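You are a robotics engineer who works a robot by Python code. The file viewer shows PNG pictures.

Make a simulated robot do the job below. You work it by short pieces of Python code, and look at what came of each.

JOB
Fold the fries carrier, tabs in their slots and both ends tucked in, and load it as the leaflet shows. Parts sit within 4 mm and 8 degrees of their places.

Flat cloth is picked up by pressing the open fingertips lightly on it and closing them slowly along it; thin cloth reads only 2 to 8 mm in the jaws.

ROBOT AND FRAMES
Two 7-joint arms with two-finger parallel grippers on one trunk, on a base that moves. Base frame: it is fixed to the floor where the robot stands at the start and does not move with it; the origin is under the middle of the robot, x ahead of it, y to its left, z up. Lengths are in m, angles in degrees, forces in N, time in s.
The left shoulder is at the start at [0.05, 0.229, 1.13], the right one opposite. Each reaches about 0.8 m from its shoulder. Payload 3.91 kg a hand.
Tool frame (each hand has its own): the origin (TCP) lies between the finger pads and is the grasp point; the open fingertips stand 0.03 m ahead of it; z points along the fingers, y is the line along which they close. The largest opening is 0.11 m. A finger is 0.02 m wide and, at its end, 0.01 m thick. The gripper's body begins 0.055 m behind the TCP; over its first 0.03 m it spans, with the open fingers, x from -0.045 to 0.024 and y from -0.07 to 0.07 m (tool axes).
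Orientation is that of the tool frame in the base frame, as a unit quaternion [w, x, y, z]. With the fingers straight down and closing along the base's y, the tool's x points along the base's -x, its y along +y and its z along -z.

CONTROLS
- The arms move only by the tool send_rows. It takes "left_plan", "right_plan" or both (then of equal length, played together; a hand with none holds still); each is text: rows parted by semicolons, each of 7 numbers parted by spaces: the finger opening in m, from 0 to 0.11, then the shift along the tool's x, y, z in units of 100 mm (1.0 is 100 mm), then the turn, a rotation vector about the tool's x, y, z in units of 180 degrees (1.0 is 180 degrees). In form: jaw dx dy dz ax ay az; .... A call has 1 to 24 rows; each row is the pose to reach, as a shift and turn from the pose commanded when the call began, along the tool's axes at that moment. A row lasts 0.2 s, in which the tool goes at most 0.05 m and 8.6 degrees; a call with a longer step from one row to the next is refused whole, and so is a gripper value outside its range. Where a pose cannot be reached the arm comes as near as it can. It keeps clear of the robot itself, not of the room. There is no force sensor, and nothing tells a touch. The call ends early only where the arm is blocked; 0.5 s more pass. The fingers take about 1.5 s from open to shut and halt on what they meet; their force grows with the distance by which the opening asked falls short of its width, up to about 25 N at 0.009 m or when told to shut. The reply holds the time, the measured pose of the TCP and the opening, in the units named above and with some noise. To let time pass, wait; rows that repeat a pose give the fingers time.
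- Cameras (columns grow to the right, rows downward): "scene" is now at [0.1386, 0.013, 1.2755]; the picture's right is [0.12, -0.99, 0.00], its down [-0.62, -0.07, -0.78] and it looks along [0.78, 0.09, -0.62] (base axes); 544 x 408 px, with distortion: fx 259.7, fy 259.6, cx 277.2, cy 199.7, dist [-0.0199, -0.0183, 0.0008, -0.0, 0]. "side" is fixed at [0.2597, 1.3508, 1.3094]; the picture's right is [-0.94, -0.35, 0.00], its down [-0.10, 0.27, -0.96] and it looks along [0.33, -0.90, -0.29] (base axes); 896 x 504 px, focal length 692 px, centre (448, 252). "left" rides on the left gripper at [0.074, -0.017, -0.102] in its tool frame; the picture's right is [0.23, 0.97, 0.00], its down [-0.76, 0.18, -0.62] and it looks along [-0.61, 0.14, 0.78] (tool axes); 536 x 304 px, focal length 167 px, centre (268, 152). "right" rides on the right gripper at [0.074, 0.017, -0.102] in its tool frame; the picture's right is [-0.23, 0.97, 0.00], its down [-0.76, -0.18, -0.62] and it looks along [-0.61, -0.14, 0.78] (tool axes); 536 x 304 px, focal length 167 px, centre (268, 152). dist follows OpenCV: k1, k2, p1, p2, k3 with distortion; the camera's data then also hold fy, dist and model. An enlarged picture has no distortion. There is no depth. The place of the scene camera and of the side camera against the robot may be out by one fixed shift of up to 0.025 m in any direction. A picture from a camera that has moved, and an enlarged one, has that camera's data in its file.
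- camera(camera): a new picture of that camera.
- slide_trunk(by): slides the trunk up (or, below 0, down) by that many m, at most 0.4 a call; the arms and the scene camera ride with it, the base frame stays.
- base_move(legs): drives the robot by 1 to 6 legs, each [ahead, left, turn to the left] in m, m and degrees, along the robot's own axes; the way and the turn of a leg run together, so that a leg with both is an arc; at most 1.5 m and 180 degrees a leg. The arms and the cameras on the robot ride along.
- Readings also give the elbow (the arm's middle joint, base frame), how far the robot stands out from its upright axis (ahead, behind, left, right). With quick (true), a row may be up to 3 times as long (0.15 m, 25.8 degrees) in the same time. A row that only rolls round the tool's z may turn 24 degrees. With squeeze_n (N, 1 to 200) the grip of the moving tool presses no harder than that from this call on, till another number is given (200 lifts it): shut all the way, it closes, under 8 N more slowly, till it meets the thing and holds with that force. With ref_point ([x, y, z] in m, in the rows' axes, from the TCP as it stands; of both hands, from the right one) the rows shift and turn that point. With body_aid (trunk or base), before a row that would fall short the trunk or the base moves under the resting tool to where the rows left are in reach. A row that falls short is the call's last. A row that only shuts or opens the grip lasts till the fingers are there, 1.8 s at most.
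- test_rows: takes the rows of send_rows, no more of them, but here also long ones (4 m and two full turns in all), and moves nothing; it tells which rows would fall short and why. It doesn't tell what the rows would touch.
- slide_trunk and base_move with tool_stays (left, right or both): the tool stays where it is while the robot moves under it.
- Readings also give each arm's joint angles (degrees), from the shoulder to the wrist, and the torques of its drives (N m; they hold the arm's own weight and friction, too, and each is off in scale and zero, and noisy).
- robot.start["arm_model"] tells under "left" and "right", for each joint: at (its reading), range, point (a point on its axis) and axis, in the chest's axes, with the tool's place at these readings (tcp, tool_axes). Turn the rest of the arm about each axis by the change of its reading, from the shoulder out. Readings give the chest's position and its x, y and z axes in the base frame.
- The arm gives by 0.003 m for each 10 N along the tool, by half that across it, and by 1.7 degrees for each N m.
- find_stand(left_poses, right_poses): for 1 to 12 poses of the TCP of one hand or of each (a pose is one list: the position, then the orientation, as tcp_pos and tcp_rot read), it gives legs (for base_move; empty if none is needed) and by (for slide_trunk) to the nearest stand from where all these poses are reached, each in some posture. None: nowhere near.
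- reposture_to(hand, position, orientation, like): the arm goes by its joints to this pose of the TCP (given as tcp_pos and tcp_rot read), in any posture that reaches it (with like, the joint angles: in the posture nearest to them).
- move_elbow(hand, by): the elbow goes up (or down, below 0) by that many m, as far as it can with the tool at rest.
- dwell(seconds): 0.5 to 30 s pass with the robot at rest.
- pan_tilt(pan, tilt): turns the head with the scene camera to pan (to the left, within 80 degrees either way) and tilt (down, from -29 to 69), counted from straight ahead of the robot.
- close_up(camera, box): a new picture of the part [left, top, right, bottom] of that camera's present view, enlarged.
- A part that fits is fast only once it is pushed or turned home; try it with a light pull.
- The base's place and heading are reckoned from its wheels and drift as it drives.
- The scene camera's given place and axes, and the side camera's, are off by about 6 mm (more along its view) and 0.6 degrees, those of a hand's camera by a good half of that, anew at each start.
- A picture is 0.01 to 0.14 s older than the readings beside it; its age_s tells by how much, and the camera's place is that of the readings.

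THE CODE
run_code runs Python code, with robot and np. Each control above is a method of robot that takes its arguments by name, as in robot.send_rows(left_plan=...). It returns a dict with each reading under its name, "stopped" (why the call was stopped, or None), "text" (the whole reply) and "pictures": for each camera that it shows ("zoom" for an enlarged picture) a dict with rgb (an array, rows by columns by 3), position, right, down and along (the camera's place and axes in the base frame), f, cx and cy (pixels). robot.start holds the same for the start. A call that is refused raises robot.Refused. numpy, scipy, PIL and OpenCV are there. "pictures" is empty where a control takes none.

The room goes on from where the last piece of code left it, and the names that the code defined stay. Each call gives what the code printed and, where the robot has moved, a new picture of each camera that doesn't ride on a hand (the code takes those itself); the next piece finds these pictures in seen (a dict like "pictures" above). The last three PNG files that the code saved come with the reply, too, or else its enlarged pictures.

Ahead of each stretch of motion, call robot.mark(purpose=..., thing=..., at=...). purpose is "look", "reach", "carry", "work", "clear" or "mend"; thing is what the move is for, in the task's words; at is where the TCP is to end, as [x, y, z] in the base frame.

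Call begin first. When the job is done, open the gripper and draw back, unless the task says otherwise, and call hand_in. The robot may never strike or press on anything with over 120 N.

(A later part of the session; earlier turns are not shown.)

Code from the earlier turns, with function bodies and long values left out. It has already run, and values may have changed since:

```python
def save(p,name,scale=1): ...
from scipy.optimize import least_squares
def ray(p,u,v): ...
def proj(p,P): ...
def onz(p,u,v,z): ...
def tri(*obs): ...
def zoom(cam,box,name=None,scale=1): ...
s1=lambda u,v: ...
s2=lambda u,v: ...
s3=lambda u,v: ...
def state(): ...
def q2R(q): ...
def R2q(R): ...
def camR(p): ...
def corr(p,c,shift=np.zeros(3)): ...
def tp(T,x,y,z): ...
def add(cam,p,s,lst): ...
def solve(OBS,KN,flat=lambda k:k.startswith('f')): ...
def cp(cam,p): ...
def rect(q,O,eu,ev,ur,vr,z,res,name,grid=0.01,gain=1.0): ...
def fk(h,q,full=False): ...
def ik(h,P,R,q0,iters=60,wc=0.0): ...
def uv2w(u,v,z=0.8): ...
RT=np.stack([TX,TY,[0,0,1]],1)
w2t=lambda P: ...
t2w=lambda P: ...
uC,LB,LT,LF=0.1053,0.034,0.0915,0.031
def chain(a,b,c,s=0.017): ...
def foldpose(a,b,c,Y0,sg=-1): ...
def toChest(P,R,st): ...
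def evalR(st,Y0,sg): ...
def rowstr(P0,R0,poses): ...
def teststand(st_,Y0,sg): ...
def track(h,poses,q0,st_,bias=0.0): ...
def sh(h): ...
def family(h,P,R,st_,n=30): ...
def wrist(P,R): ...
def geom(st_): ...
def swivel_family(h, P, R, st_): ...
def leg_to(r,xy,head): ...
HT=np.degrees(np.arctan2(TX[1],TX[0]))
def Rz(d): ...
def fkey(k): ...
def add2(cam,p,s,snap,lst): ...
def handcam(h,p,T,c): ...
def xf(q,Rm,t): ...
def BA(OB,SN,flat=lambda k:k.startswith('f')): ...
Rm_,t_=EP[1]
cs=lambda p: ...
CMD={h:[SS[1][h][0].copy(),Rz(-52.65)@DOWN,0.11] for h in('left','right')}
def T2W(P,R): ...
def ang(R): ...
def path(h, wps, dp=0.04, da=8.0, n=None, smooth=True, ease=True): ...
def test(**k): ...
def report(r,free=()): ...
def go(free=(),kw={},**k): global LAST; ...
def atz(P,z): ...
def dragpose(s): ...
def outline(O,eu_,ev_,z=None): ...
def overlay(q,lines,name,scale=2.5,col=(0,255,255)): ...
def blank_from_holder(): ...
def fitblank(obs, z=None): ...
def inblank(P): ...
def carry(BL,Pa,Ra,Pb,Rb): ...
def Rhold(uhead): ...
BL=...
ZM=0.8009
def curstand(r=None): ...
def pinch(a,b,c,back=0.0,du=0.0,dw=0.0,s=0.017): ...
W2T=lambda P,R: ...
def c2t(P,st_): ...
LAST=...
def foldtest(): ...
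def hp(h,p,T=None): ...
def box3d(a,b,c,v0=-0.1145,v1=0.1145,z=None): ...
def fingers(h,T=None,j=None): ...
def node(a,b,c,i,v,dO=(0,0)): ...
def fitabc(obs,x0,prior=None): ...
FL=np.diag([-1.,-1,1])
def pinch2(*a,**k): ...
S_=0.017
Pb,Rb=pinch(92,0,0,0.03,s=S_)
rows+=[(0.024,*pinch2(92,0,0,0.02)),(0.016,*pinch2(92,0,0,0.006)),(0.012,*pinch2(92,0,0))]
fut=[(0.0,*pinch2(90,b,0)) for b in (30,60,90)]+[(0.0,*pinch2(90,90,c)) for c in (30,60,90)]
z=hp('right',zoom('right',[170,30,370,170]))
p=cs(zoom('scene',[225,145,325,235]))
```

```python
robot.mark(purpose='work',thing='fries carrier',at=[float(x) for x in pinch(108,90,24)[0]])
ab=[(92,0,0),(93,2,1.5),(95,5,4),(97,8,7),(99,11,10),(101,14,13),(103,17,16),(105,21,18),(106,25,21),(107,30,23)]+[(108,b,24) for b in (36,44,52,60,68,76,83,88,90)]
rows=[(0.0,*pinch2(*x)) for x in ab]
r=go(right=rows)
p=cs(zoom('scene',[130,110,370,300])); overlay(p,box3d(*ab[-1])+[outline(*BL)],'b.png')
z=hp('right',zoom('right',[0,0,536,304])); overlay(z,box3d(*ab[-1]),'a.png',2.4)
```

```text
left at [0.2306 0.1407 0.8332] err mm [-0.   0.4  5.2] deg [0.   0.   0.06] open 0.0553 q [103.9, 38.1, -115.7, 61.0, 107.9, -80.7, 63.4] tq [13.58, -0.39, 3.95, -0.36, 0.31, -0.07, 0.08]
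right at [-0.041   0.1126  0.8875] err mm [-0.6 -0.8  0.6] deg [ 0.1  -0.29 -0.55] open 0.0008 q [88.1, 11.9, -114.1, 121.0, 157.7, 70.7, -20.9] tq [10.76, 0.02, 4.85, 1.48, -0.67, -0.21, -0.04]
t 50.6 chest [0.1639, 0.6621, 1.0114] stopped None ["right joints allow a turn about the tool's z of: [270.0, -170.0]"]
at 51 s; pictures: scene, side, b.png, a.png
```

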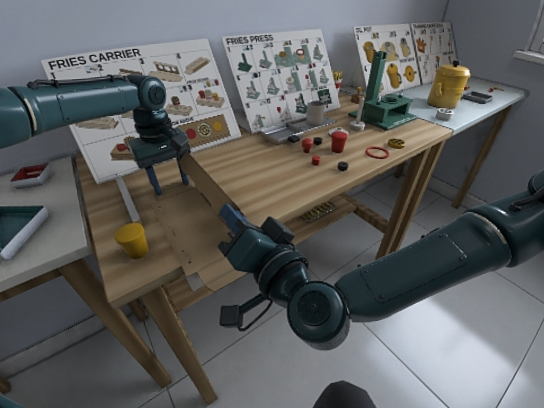

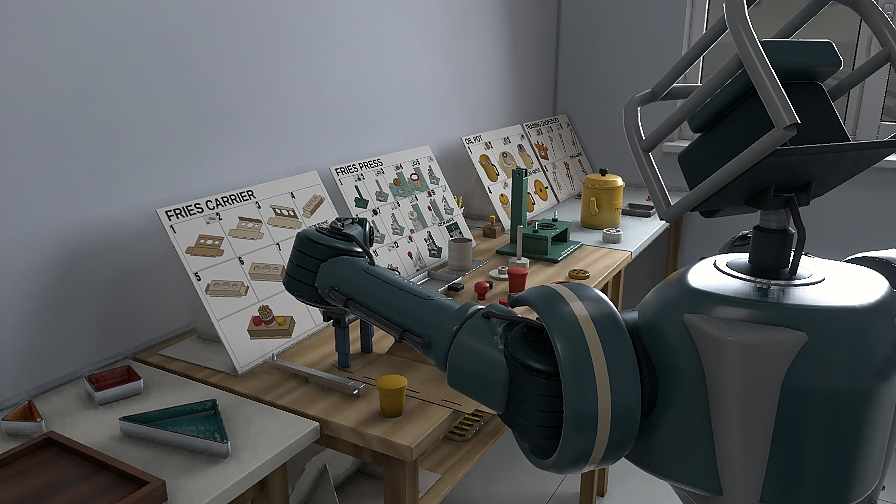

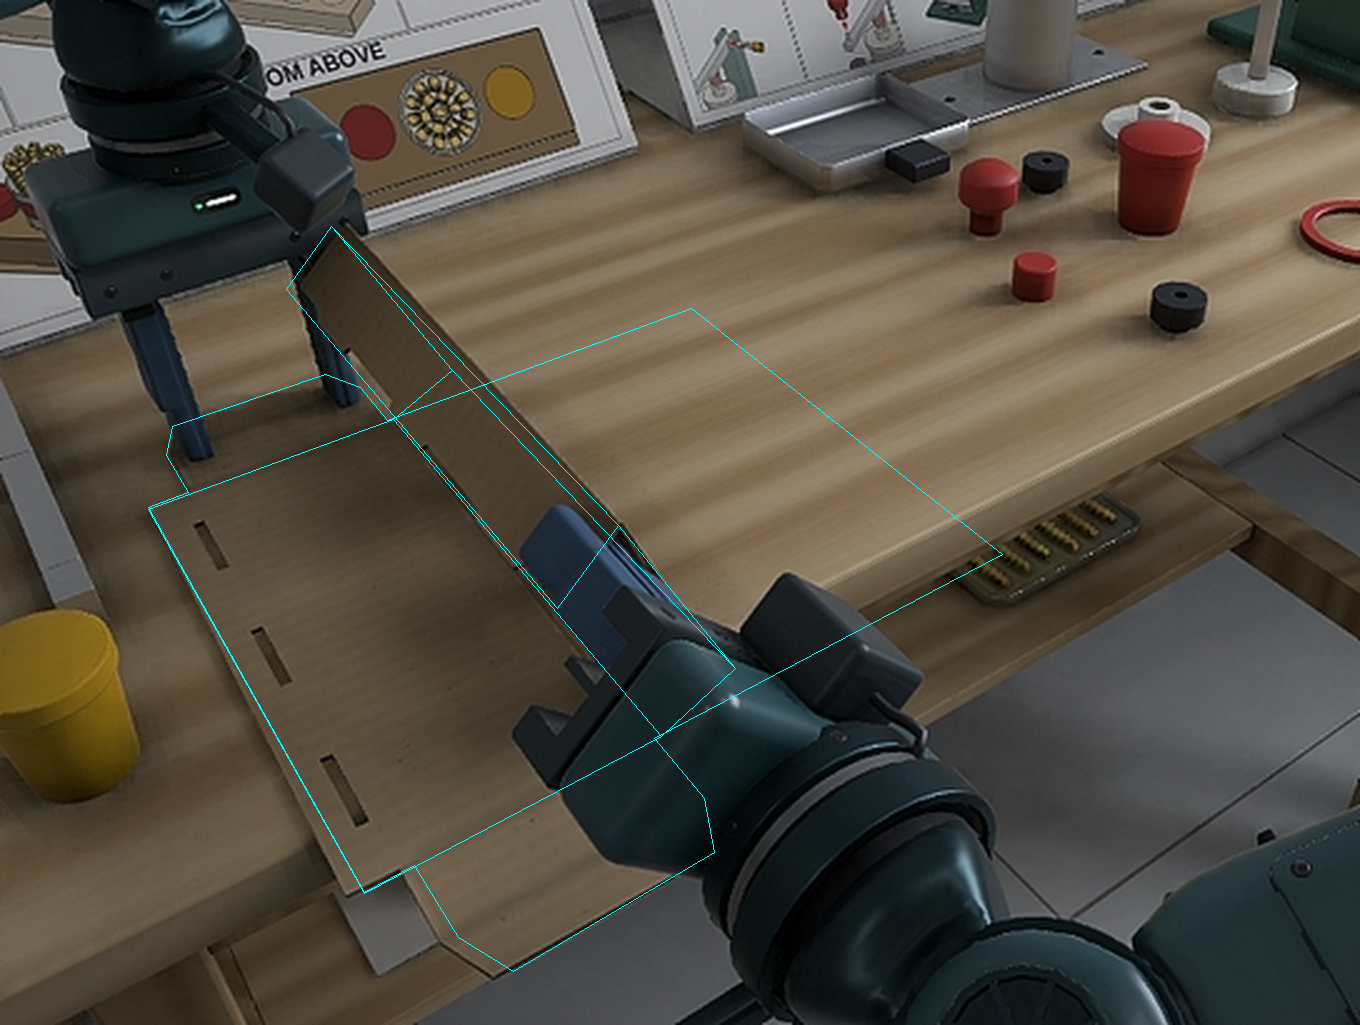

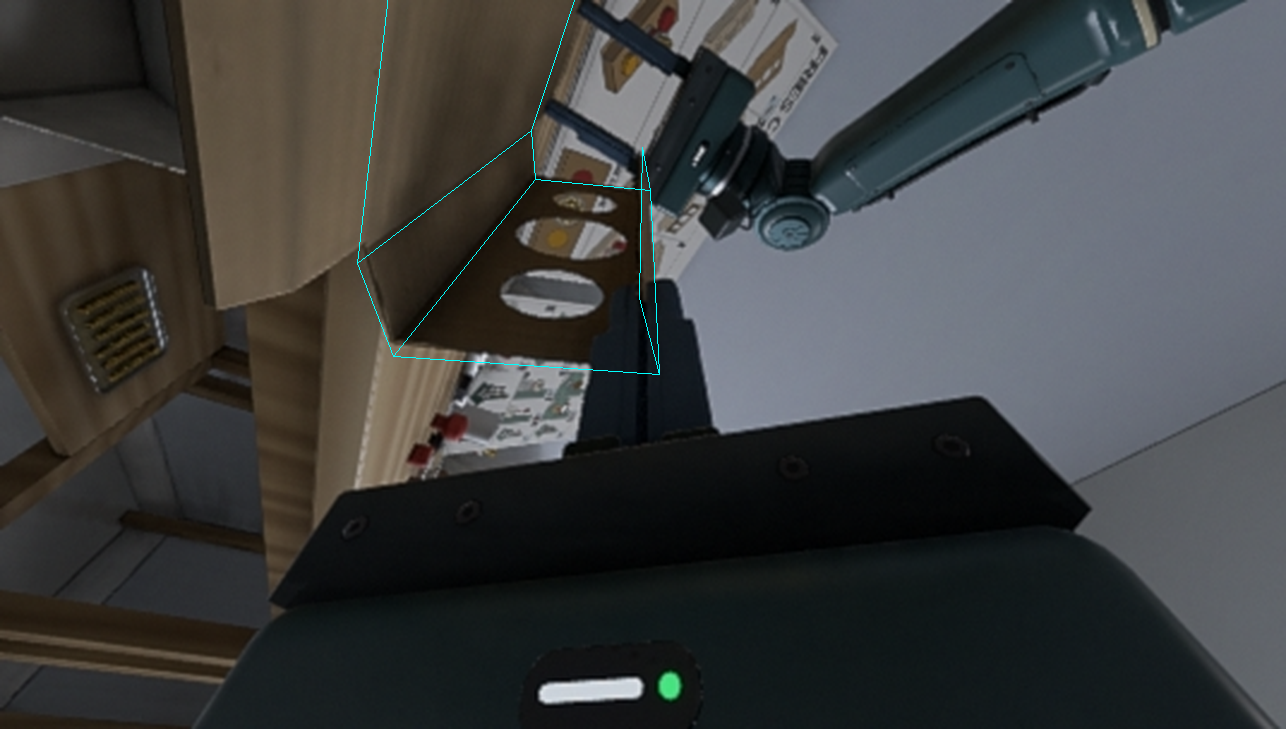

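```python
p=cs(zoom('scene',[145,185,265,295],'a.png',2.5))
sd=lambda p:xf(cp('side',p),Rm_.T,-Rm_.T@t_)
zs=sd(zoom('side',[330,340,480,425])); overlay(zs,[outline(*BL)]+box3d(108,90,24),'b.png',1.5)
```

```text
at 51 s; pictures: a.png, b.png
```

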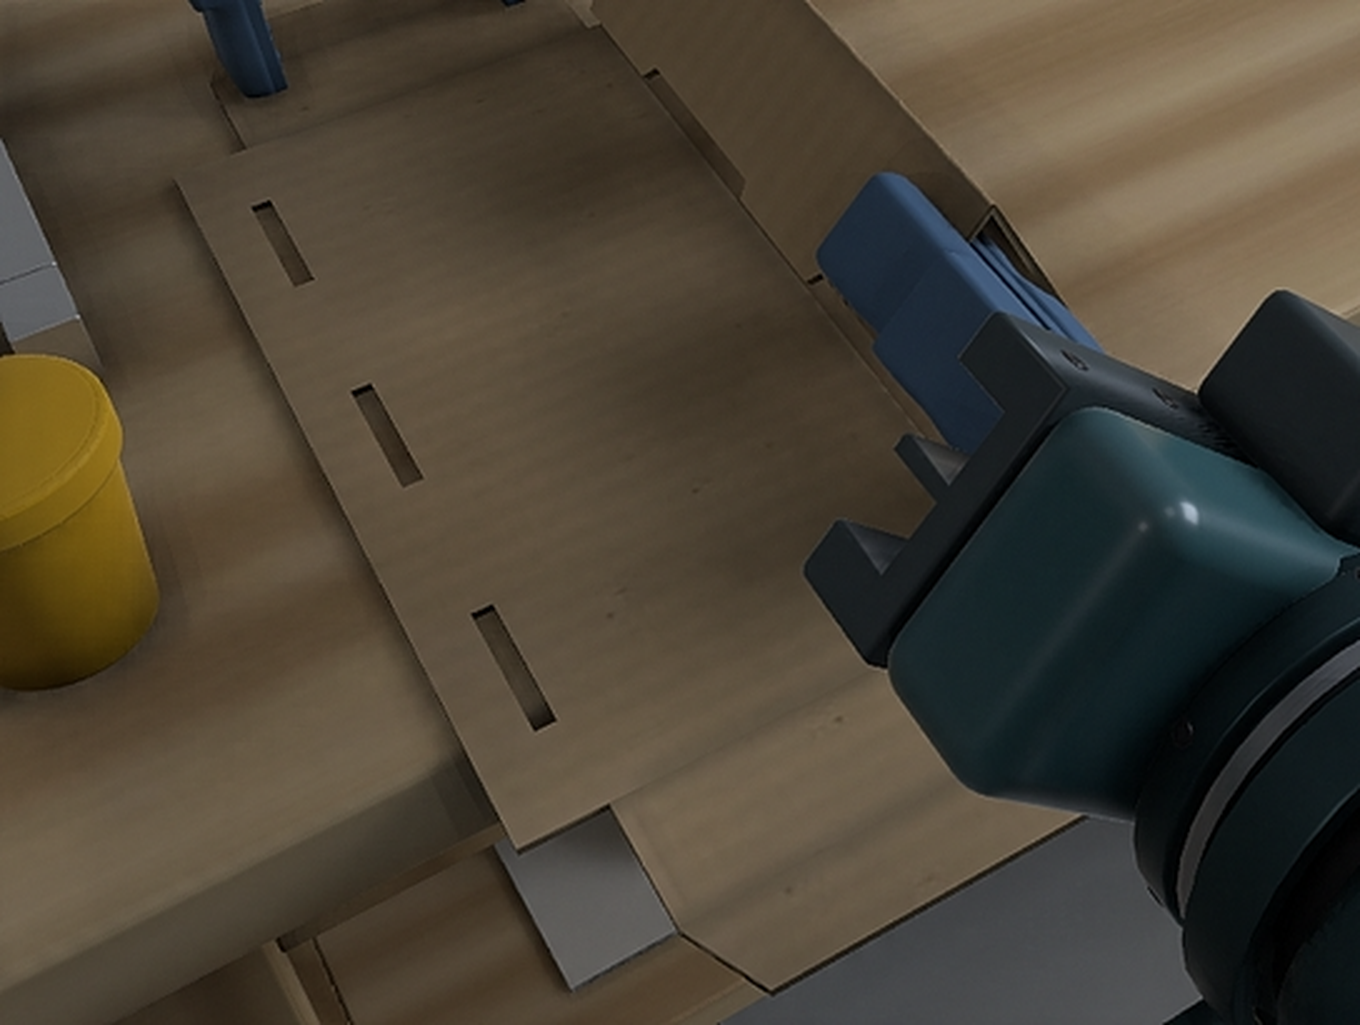

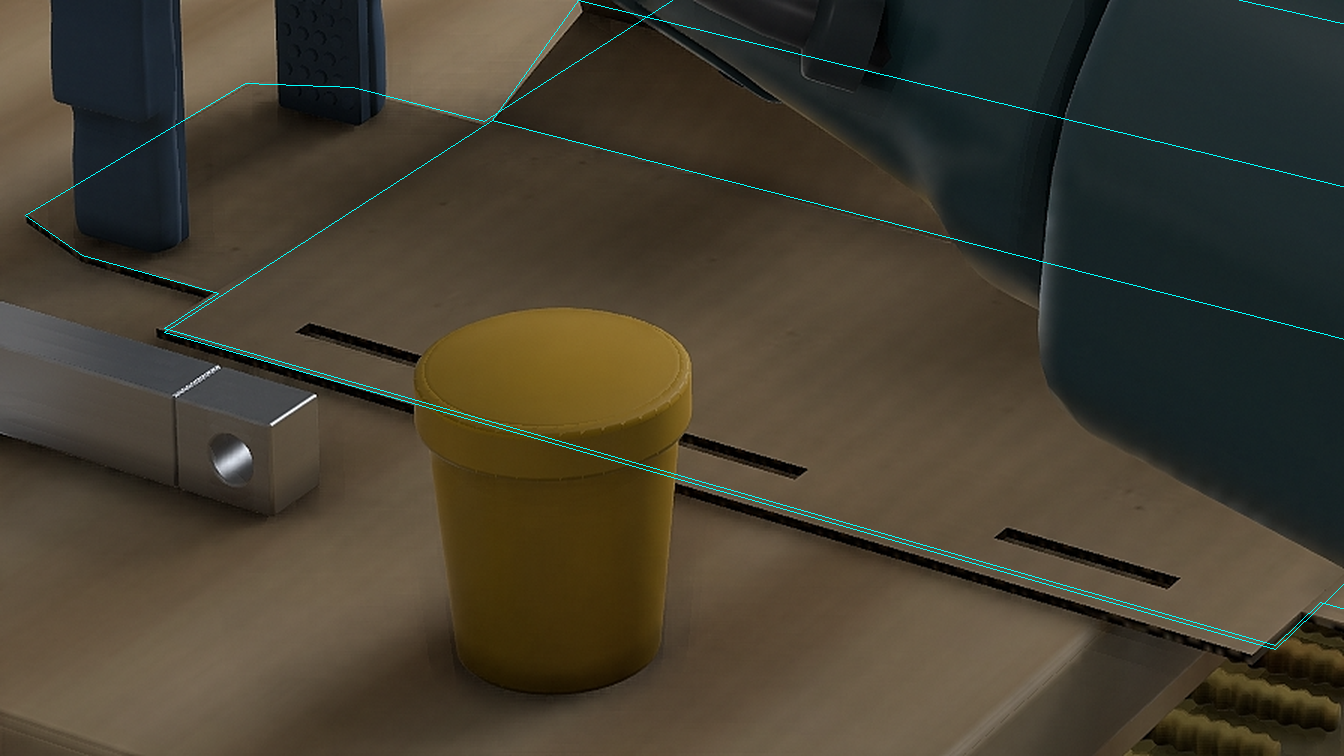

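```python
BL0=BL
BLs=fitblank([(zs,1.5,[(0,114.5,157,329),(0,-114.5,1250,654),(11.6,92,296,331),(16.2,92,309,323),(11.6,-92,1170,588),(16.2,-92,1181,579),(11.6,-57.5,995,537),(24.5,166,26,217)])])
BL=fitblank([(p,2.5,[(0,114.5,175,179),(0,-114.5,518,850),(16.3,-114.5,609,803),(11.6,92,251,206),(16.2,92,270,200),(11.6,-92,535,731),(16.2,-92,557,720),(11.6,-57.5,471,613),(24.5,-166,772,990),(16.3,114.5,246,150)])])
print('pinch shift',RT.T@(pinch2(108,90,24)[0]-CMD['right'][0])*1000)
```

```text
res mm [[0.3, -0.1], [-0.9, -0.1], [0.2, 0.7], [0.2, -0.1], [-0.4, 0.5], [-0.5, -0.5], [-0.2, 0.4], [1.2, -0.8]]
O table [0.0864 0.2027 0.8017] u heading -90.8580796048814
res mm [[2.2, -0.5], [-0.3, -0.1], [-0.3, 0.4], [0.2, 0.1], [0.4, -0.3], [-0.8, 0.1], [-0.9, -0.3], [-0.5, 0.0], [-0.7, 0.3], [0.8, 0.3]]
O table [0.0868 0.2022 0.8017] u heading -91.10804636420384
pinch shift [0.0288 4.7438 0.    ]
at 51 s; pictures: none, as the robot has not moved
```

```python
BL1=BL
def blend(Ba,Bb,s):
    e=Ba[1]*(1-s)+Bb[1]*s; e/=np.linalg.norm(e); return (Ba[0]*(1-s)+Bb[0]*s,e,np.array([-e[1],e[0],0]))
ab=[(108,90,27),(108,90,33),(108,90,40),(108,90,47),(108,90,54),(107,90,61),(104,90,68),(100,90,74),(96,90,79),(92,90,82),(90,90,84)]
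rows=[]
for i,x in enumerate(ab):
    BL=blend(BL0,BL1,min(1,(i+1)/4)); rows.append((0.0,*pinch2(*x)))
robot.mark(purpose='work',thing='fries carrier',at=[float(x) for x in pinch(90,90,90)[0]])
print(test(right=rows+[(0.0,*pinch2(90,90,91))]))
r=go(right=rows)
def looktabs(abc,ov=True):
    global p,zs
    p=cs(zoom('scene',[145,175,265,285])); overlay(p,box3d(*abc)[:2] if ov else [],'a.png')
    zs=sd(zoom('side',[330,335,480,420])); overlay(zs,box3d(*abc)[:2] if ov else [],'b.png',1.5)
looktabs(ab[-1])
zl=zoom('left',[230,0,430,120],'c.png',2)
```

```text
every row is in reach
left at [0.2305 0.141  0.8332] err mm [-0.1  0.7  5.2] deg [0.   0.   0.06] open 0.0553 q [103.6, 38.2, -114.9, 61.1, 107.4, -81.1, 63.5] tq [13.29, -0.66, 3.86, -0.58, 0.25, 0.16, 0.15]
right at [-0.0385  0.1886  0.827 ] err mm [ 0.5  0.  -0.4] deg [-0.29 -0.08 -0.67] open 0.0008 q [75.4, -2.0, -116.2, 112.0, 152.8, 80.2, -66.9] tq [9.11, -2.75, 4.37, 4.32, -1.15, -0.28, -0.08]
t 53.1 chest [0.1642, 0.662, 1.0111] stopped None ["right joints allow a turn about the tool's z of: [190.0, -120.0]"]
at 53 s; pictures: scene, side, a.png, b.png, c.png
```

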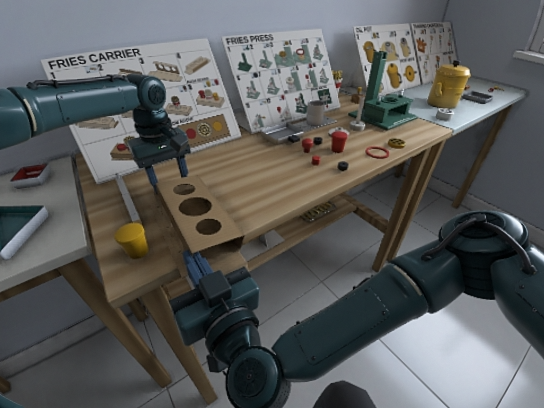

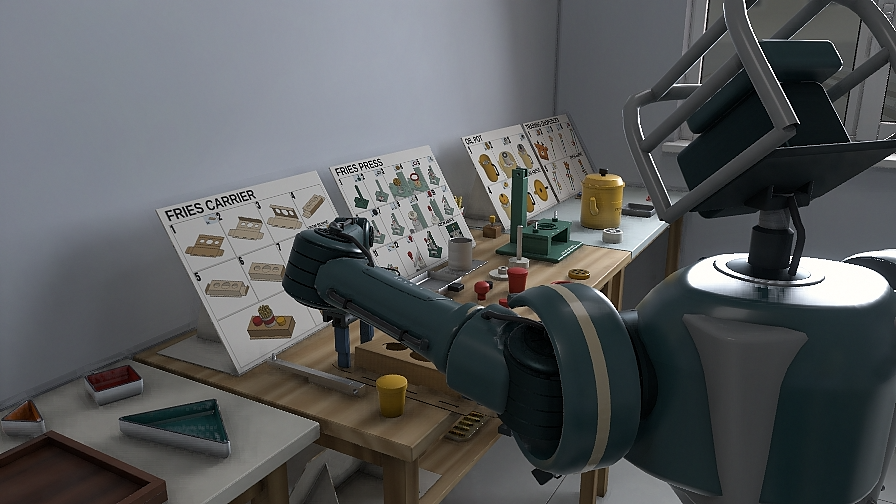

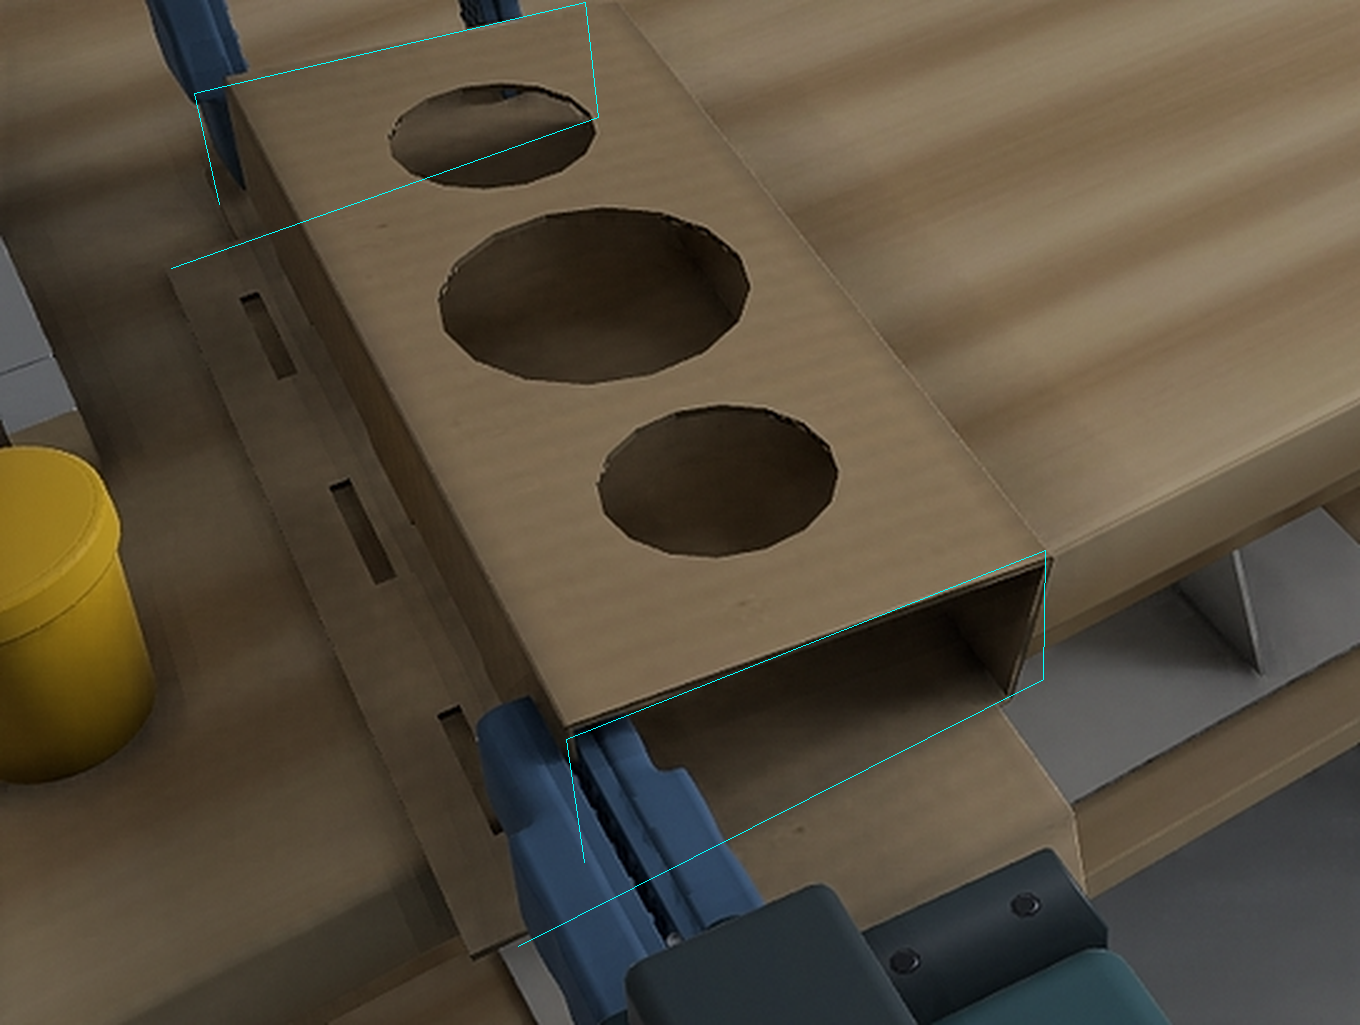

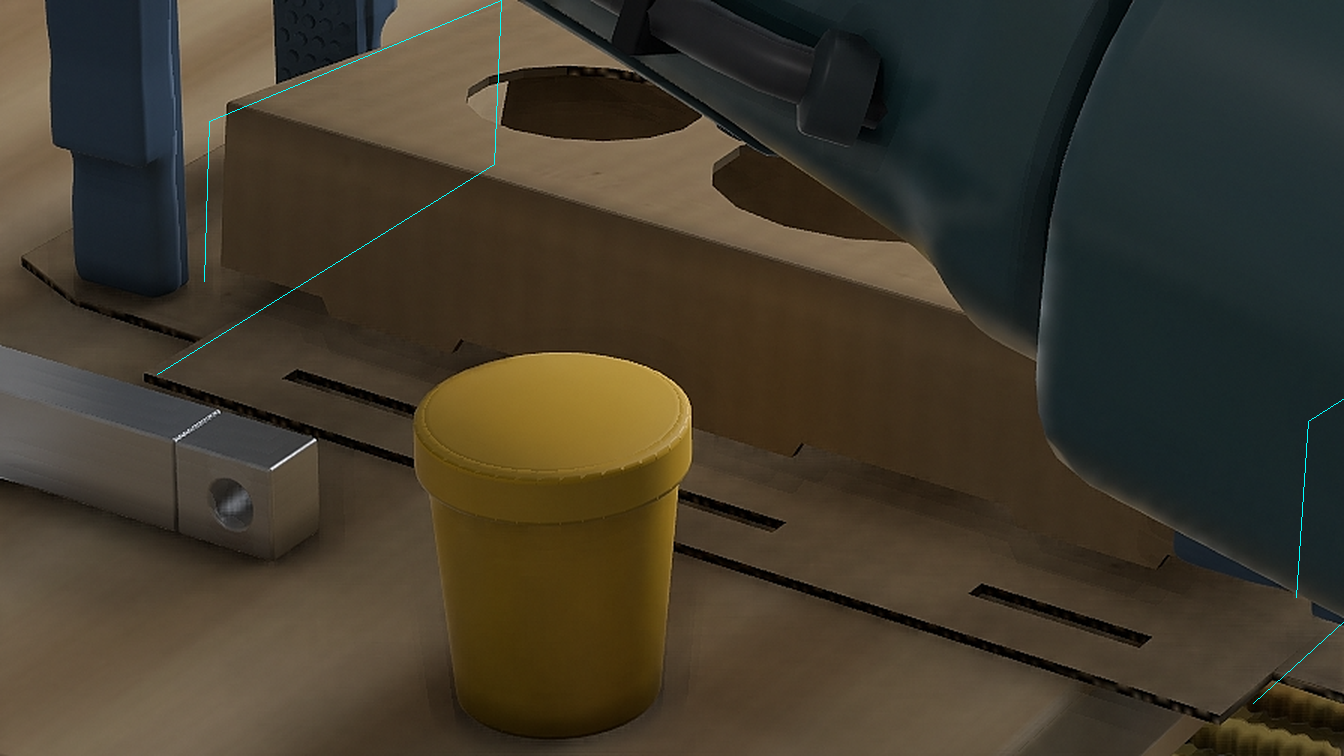

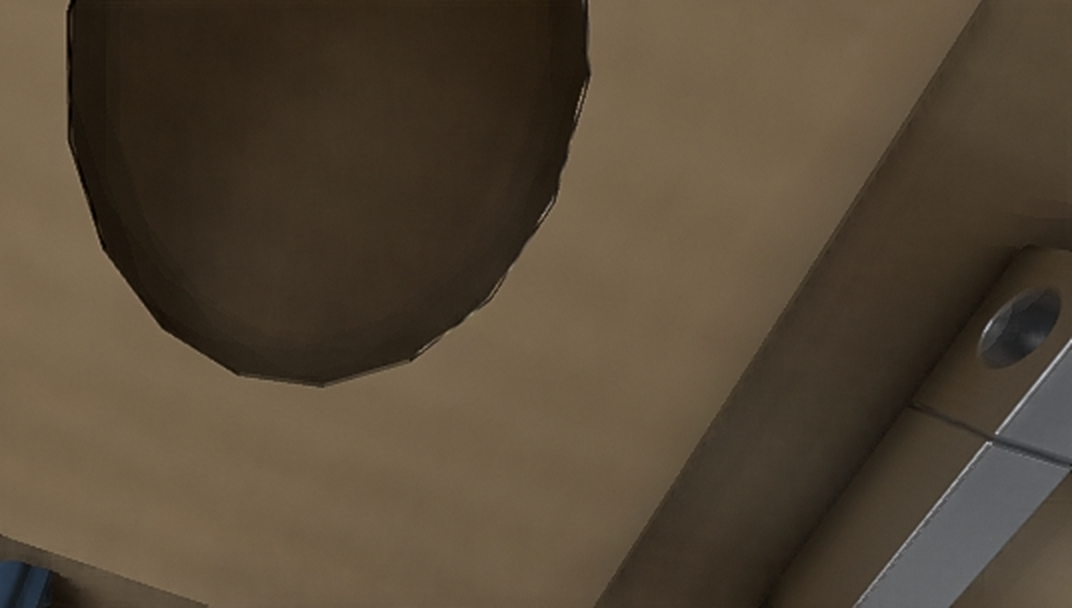

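```python
BLs=fitblank([(zs,1.5,[(0,114.5,145,373),(0,-114.5,1217,715),(11.6,92,282,377),(16.2,92,296,369),(11.6,-92,1142,647),(16.2,-92,1153,637),(11.6,-57.5,968,593),(24.5,166,22,257)])])
BL=fitblank([(p,2.5,[(0,-114.5,472,956),(11.6,92,239,297),(16.2,92,258,291),(11.6,17.2,330,485),(16.2,17.2,349,479),(11.6,-17.2,375,586),(11.6,-57.5,437,712),(102.7,-114.5,999,704),(102.7,-146,1074,808)])])
fitabc([(p,2.5,[(3,-0.1145,571,727),(2,-0.1145,1052,559),(1,-0.1145,1008,700),(3,0.1145,227,77),(2,0.1145,618,3)])],[90,90,84],[3,.1,.1])
BLp=BL; BL=BLs
fitabc([(zs,1.5,[(3,0.1145,228,105),(4,0.1145,220,265)]),(p,2.5,[(3,-0.1145,571,727),(2,-0.1145,1052,559),(3,0.1145,227,77),(2,0.1145,618,3)])],[90,90,84],[.1,.1,.1])
BL=blend(BLp,BLs,0.5)
T=(np.array(LAST['right_tcp_pos']),q2R(LAST['right_tcp_rot']))
print('pinch in blank',inblank(tp(T,0,0,0.02)),T[0][2]-ZM, 'yaw hand',np.degrees(np.arctan2(T[1][1,2],T[1][0,2]))-HT)
```

```text
res mm [[0.4, -0.3], [-0.8, -0.2], [0.2, 0.4], [0.1, -0.4], [-0.1, 0.5], [-0.4, -0.2], [-0.2, 0.3], [0.9, -0.2]]
O table [0.0887 0.2067 0.8017] u heading -92.48683447252755
res mm [[-0.0, 0.0], [0.3, 0.2], [0.5, -0.2], [0.1, 0.4], [0.3, -0.4], [0.0, -0.1], [-0.6, 0.3], [0.5, -0.4], [-1.1, 0.1]]
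O table [0.0891 0.2065 0.8017] u heading -92.64715219958653
abc [ 90.  103.1  69.2] res [-0.  0.  2. -0.  3. -2. -1. -0. -1. -1.  0.  1. -1.]
abc [ 89.6 103.2  69.1] res [ 1. -1. -0. -1.  2.  2.  3.  0. -2.  2. -3. -1. -0.  1. -1.]
pinch in blank [  23.4522 -106.4602] 0.026100000000000012 yaw hand -1.7796187914425357
at 53 s; pictures: none, as the robot has not moved
```

```python
BLa=BL1; BLb=BL
Pc,Rc,_=CMD['right']; Pn,Rn=pinch2(77,104,73.5)
print(RT.T@(Pn-Pc)*1000,ang(Rc.T@Rn), node(77,104,73.5,4,0))
rows=path('right',[(0.0,Pn,Rn)],n=4)
Pl=CMD['left'][0]; rl=[(0.055,Pl-[0,0,0.002],CMD['left'][1]),(0.055,Pl-[0,0,0.004],CMD['left'][1])]
r=go(right=[(0.0,Pc,Rc)]+rows,left=rl)
looktabs((77,104,73.5))
```

```text
[ 1.6396  4.6837 -6.2619] 9.611121036271058 [0.6483 0.4664 0.8076]
left at [0.2304 0.141  0.8332] err mm [-0.2  0.7  9.2] deg [ 0.01 -0.11  0.06] open 0.0553 q [103.4, 38.2, -114.8, 61.0, 107.3, -81.1, 63.5] tq [9.7, -1.02, 2.43, 0.46, 0.52, 0.43, 0.13]
right at [-0.0377  0.195   0.8224] err mm [-0.4  1.7  1.3] deg [ 0.02 -0.01  0.04] open 0.0007 q [71.1, -1.8, -114.3, 110.7, 150.6, 79.5, -60.4] tq [9.42, -1.76, 5.48, 3.57, -1.01, -0.25, -0.03]
t 54.4 chest [0.1635, 0.6623, 1.0111] stopped None ["left joints allow a turn about the tool's z of: [230.0, -110.0]", "right joints allow a turn about the tool's z of: [180.0, -130.0]"]
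at 54 s; pictures: scene, side, a.png, b.png
```

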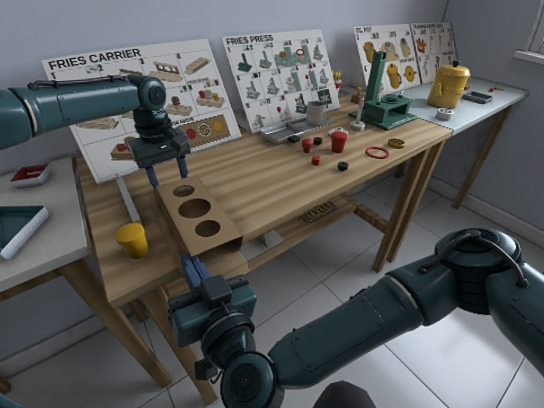

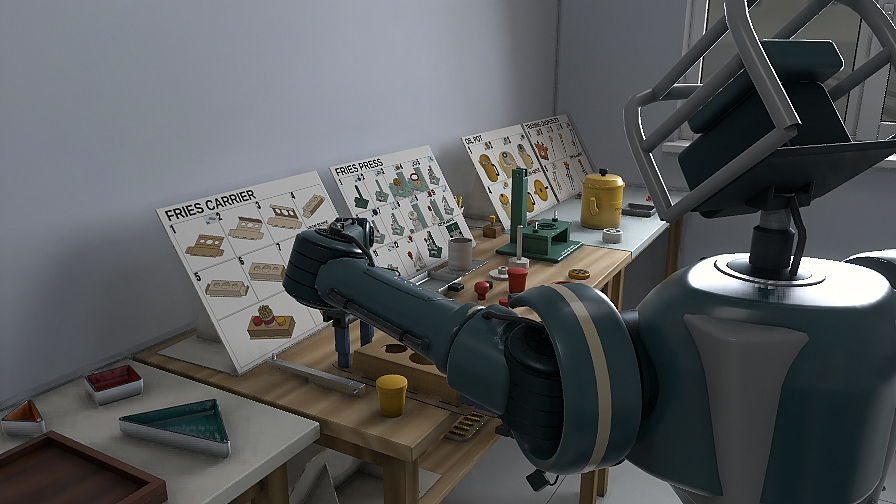

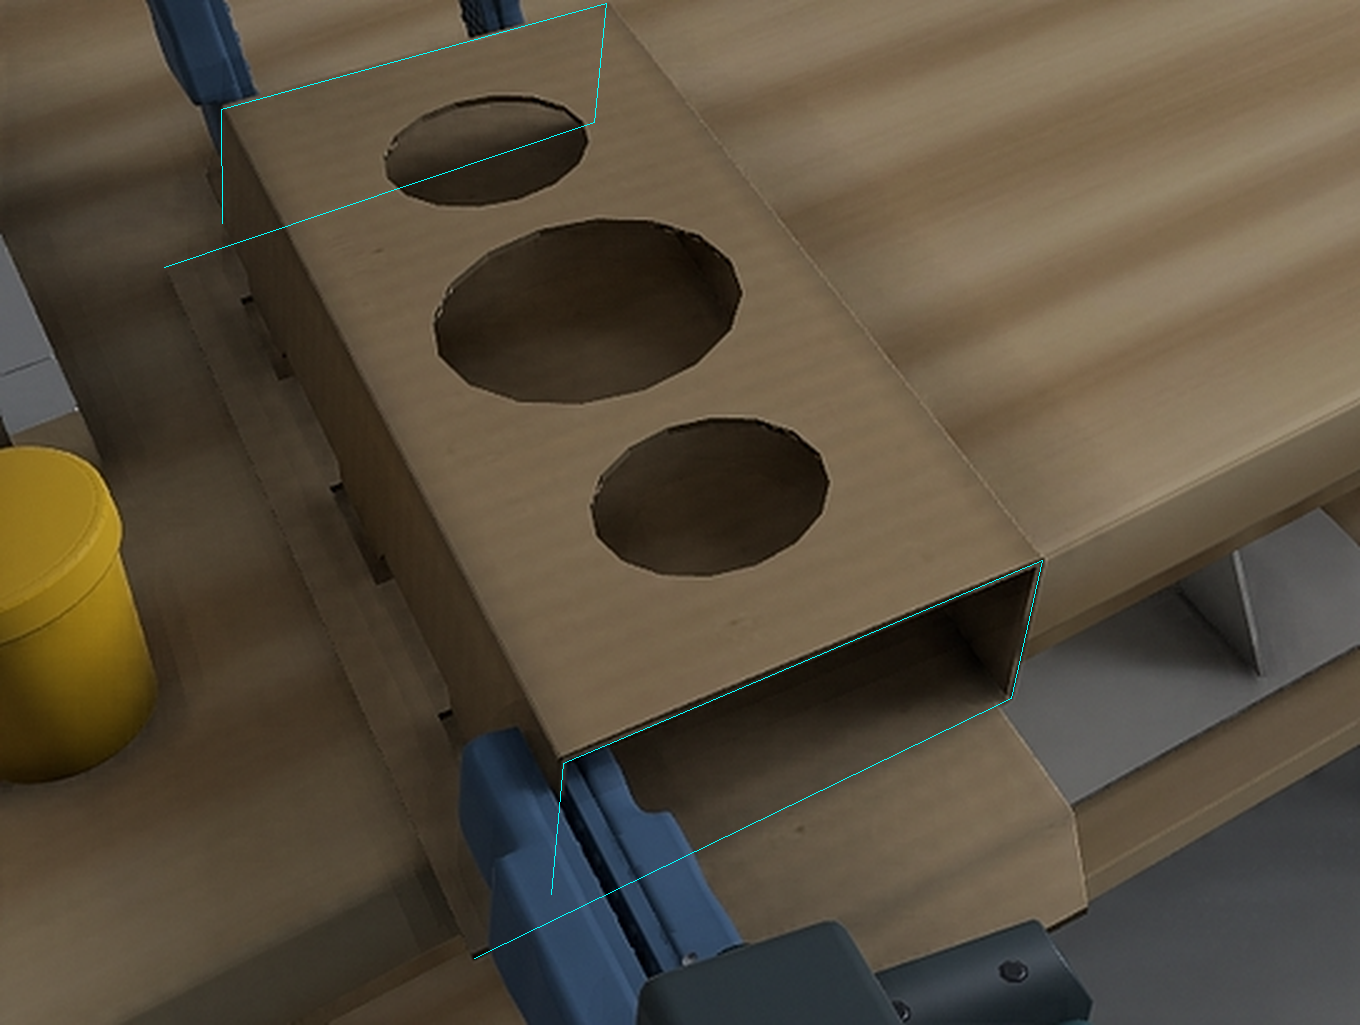

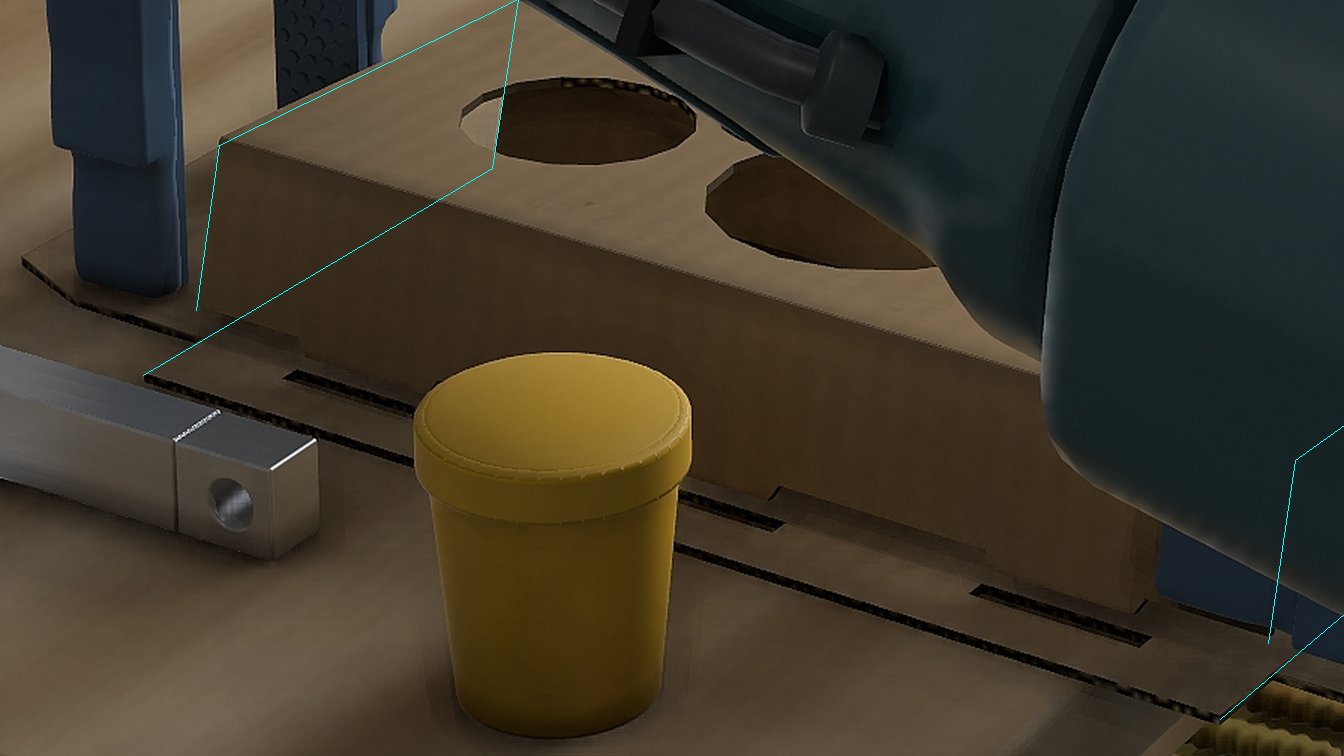

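```python
x=fitabc([(zs,1.5,[(3,0.1145,220,142),(4,0.1145,202,308)]),(p,2.5,[(3,-0.1145,563,761),(2,-0.1145,1041,561),(3,0.1145,223,108),(2,0.1145,607,5)])],[77,104,73.5],[.3,.1,.1])
(u_,w_),_=chain(*x,s=0.0343); print('tab tip',u_,w_)
Pc,Rc,_=CMD['right']; Pn,Rn=pinch2(75,105,75,dw=-0.0018); print(RT.T@(Pn-Pc)*1000)
r=go(right=path('right',[(0.0,Pn,Rn)],n=4))
looktabs((75,105,75),False)
zt=sd(zoom('side',[415,380,475,420],'c.png',1.3))
```

```text
abc [ 79.9 103.8  73.4] res [-0.  1. -1. -1.  0.  1.  2. -0. -1. -0. -0. -2.  1. -0. -0.]
tab tip 0.01600316244880161 0.003616886005706886
[ 0.0359  0.7998 -5.5886]
left at [0.2304 0.141  0.8332] err mm [-0.2  0.7  9.2] deg [ 0.01 -0.11  0.06] open 0.0553 q [103.4, 38.2, -114.9, 61.0, 107.3, -81.1, 63.5] tq [9.37, -1.33, 2.31, -0.18, 0.48, 0.41, 0.16]
right at [-0.0376  0.1943  0.8183] err mm [-0.3  0.2  2.8] deg [ 0.2  -0.05  0.04] open 0.0007 q [70.6, -1.9, -114.7, 110.1, 150.0, 79.4, -60.2] tq [7.89, -2.18, 3.62, 3.29, -0.53, 0.0, -0.02]
t 55.3 chest [0.1635, 0.6624, 1.0111] stopped None ["right joints allow a turn about the tool's z of: [190.0, -130.0]"]
at 55 s; pictures: scene, side, a.png, b.png, c.png
```

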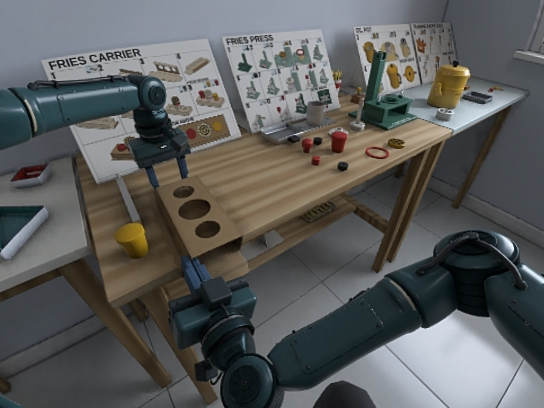

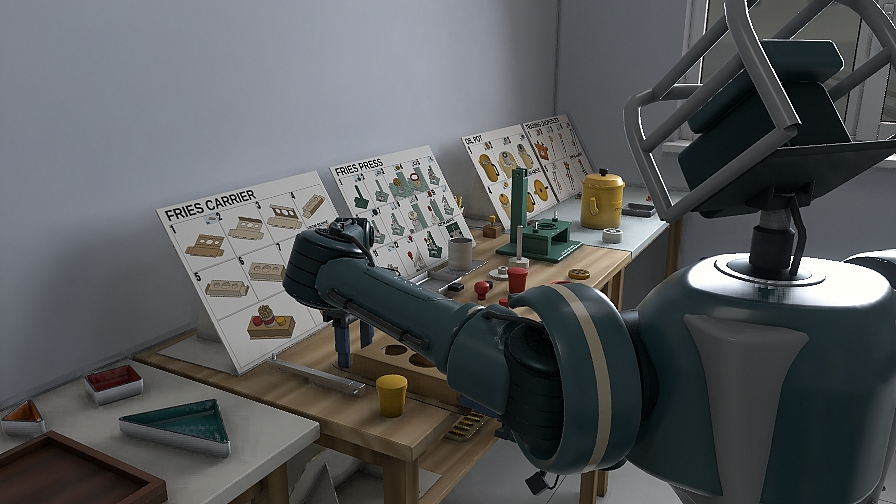

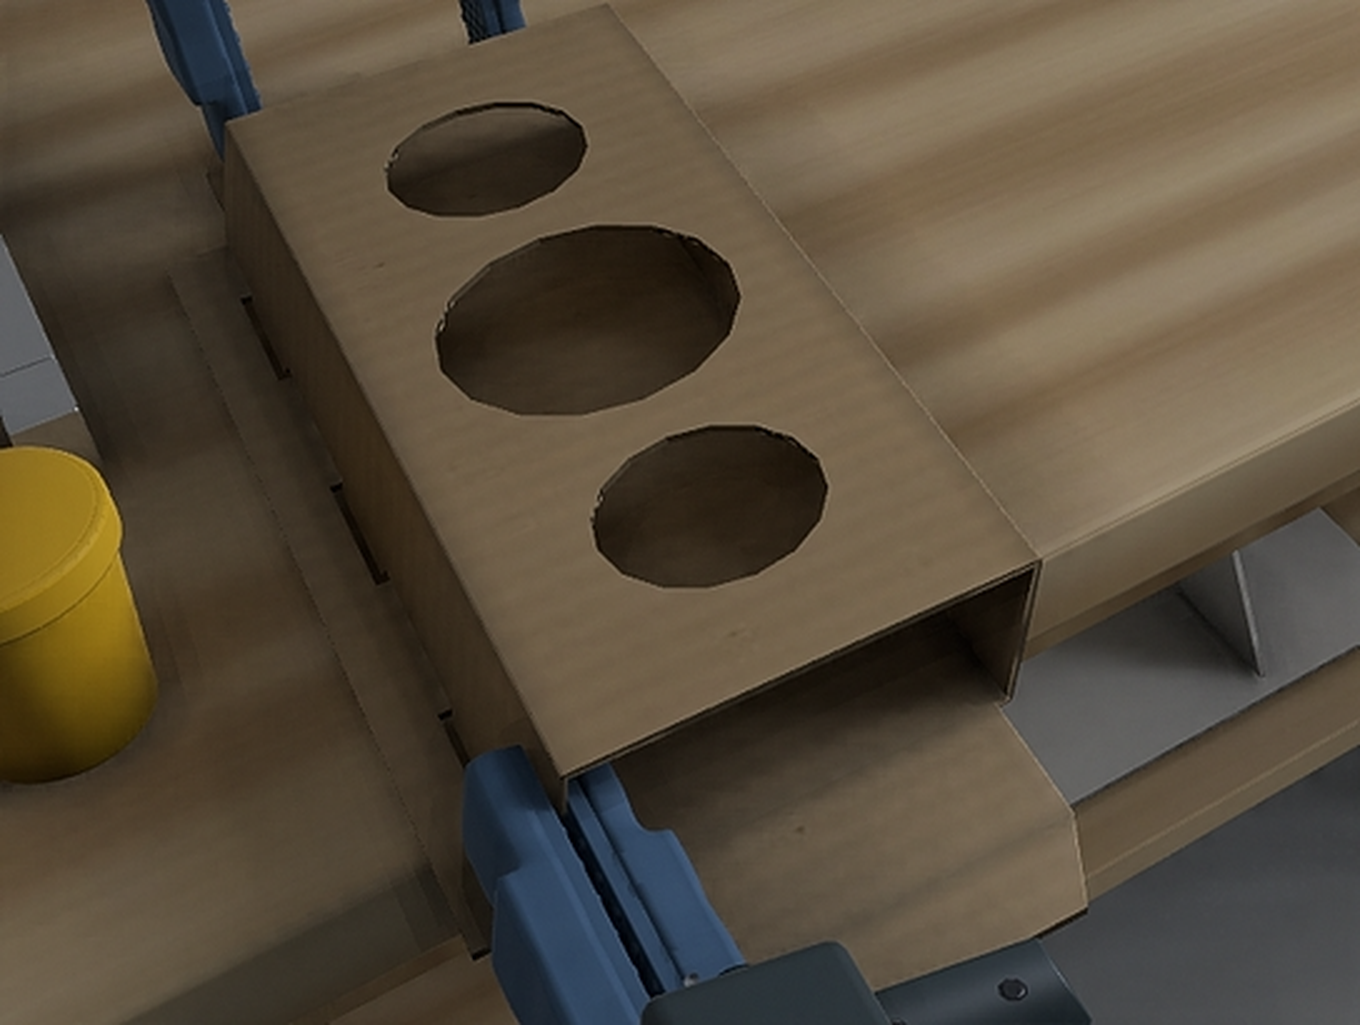

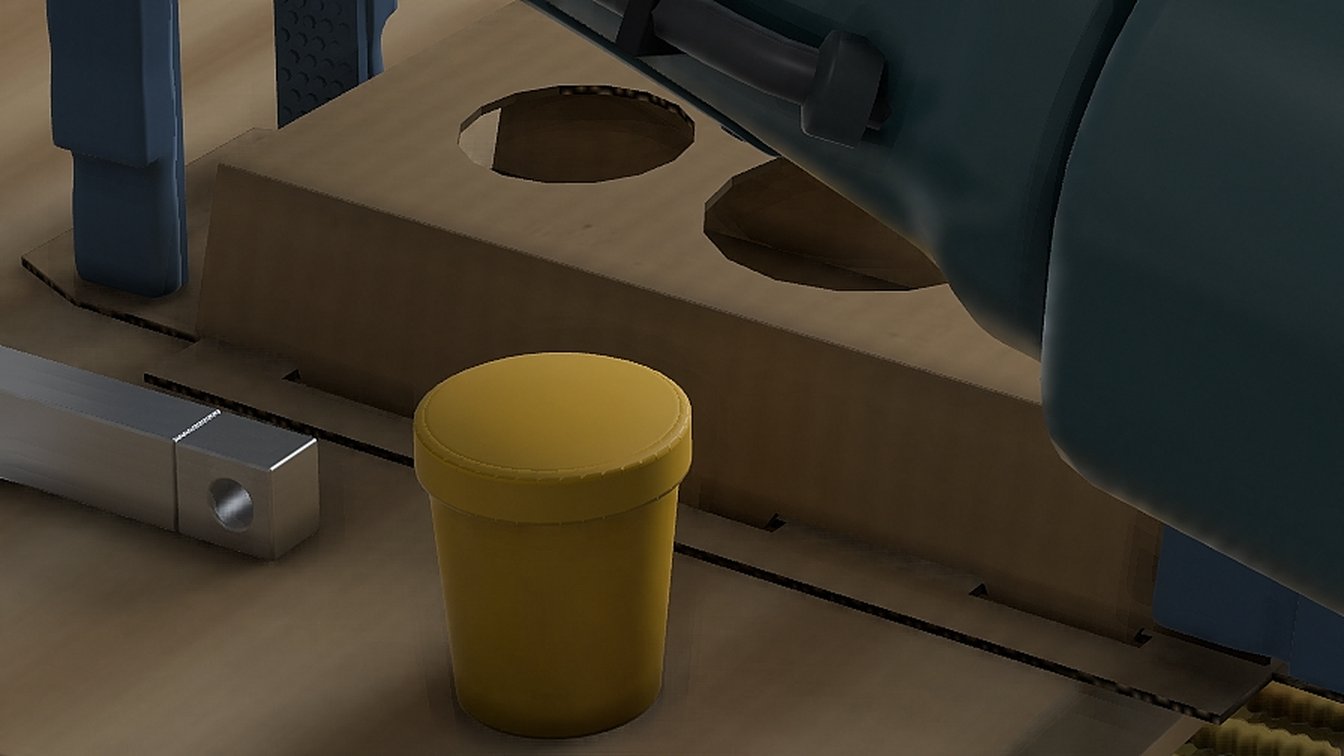

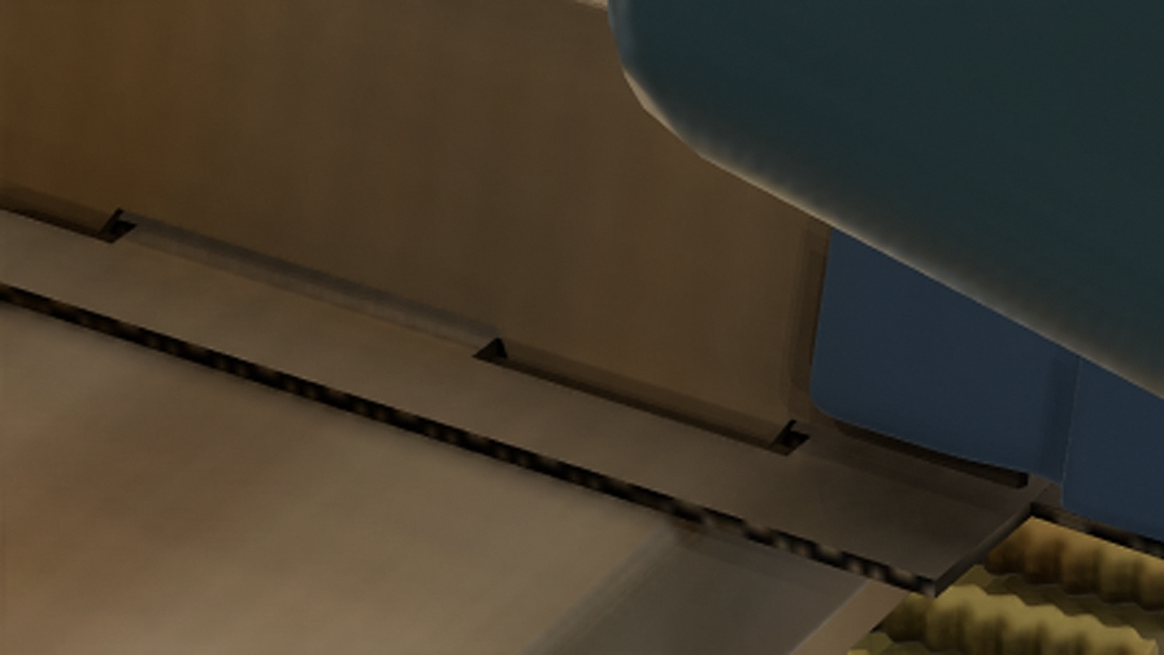

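```python
def shear(d,dw=-0.0018): return pinch2(90+d,90-d,90+d,dw=dw)
rows=[(0.0,*shear(d)) for d in (-12,-6,0,6,11,15,16,16,12,6,2,0)]
print(test(right=rows))
r=go(right=rows)
looktabs((90,90,90),True)
zt=sd(zoom('side',[415,380,475,420],'c.png',1.3))
```

```text
every row is in reach
left at [0.2299 0.1407 0.8332] err mm [-0.7  0.4  9.2] deg [-0.12  0.1   0.29] open 0.0553 q [103.3, 38.1, -114.8, 60.8, 107.5, -81.1, 63.5] tq [9.95, -0.86, 2.37, -0.31, 0.13, 0.5, -0.01]
right at [-0.0362  0.1994  0.8163] err mm [0.9 0.9 0.2] deg [ 0.68 -0.45 -0.18] open 0.0058 q [64.7, -0.8, -111.0, 109.2, 146.7, 77.2, -79.8] tq [9.32, -3.2, 4.55, 3.17, -1.06, -0.35, -0.5]
t 58.7 chest [0.1641, 0.6621, 1.0096] stopped None ["right joints allow a turn about the tool's z of: [170.0, -120.0]"]
at 59 s; pictures: scene, side, a.png, b.png, c.png
```

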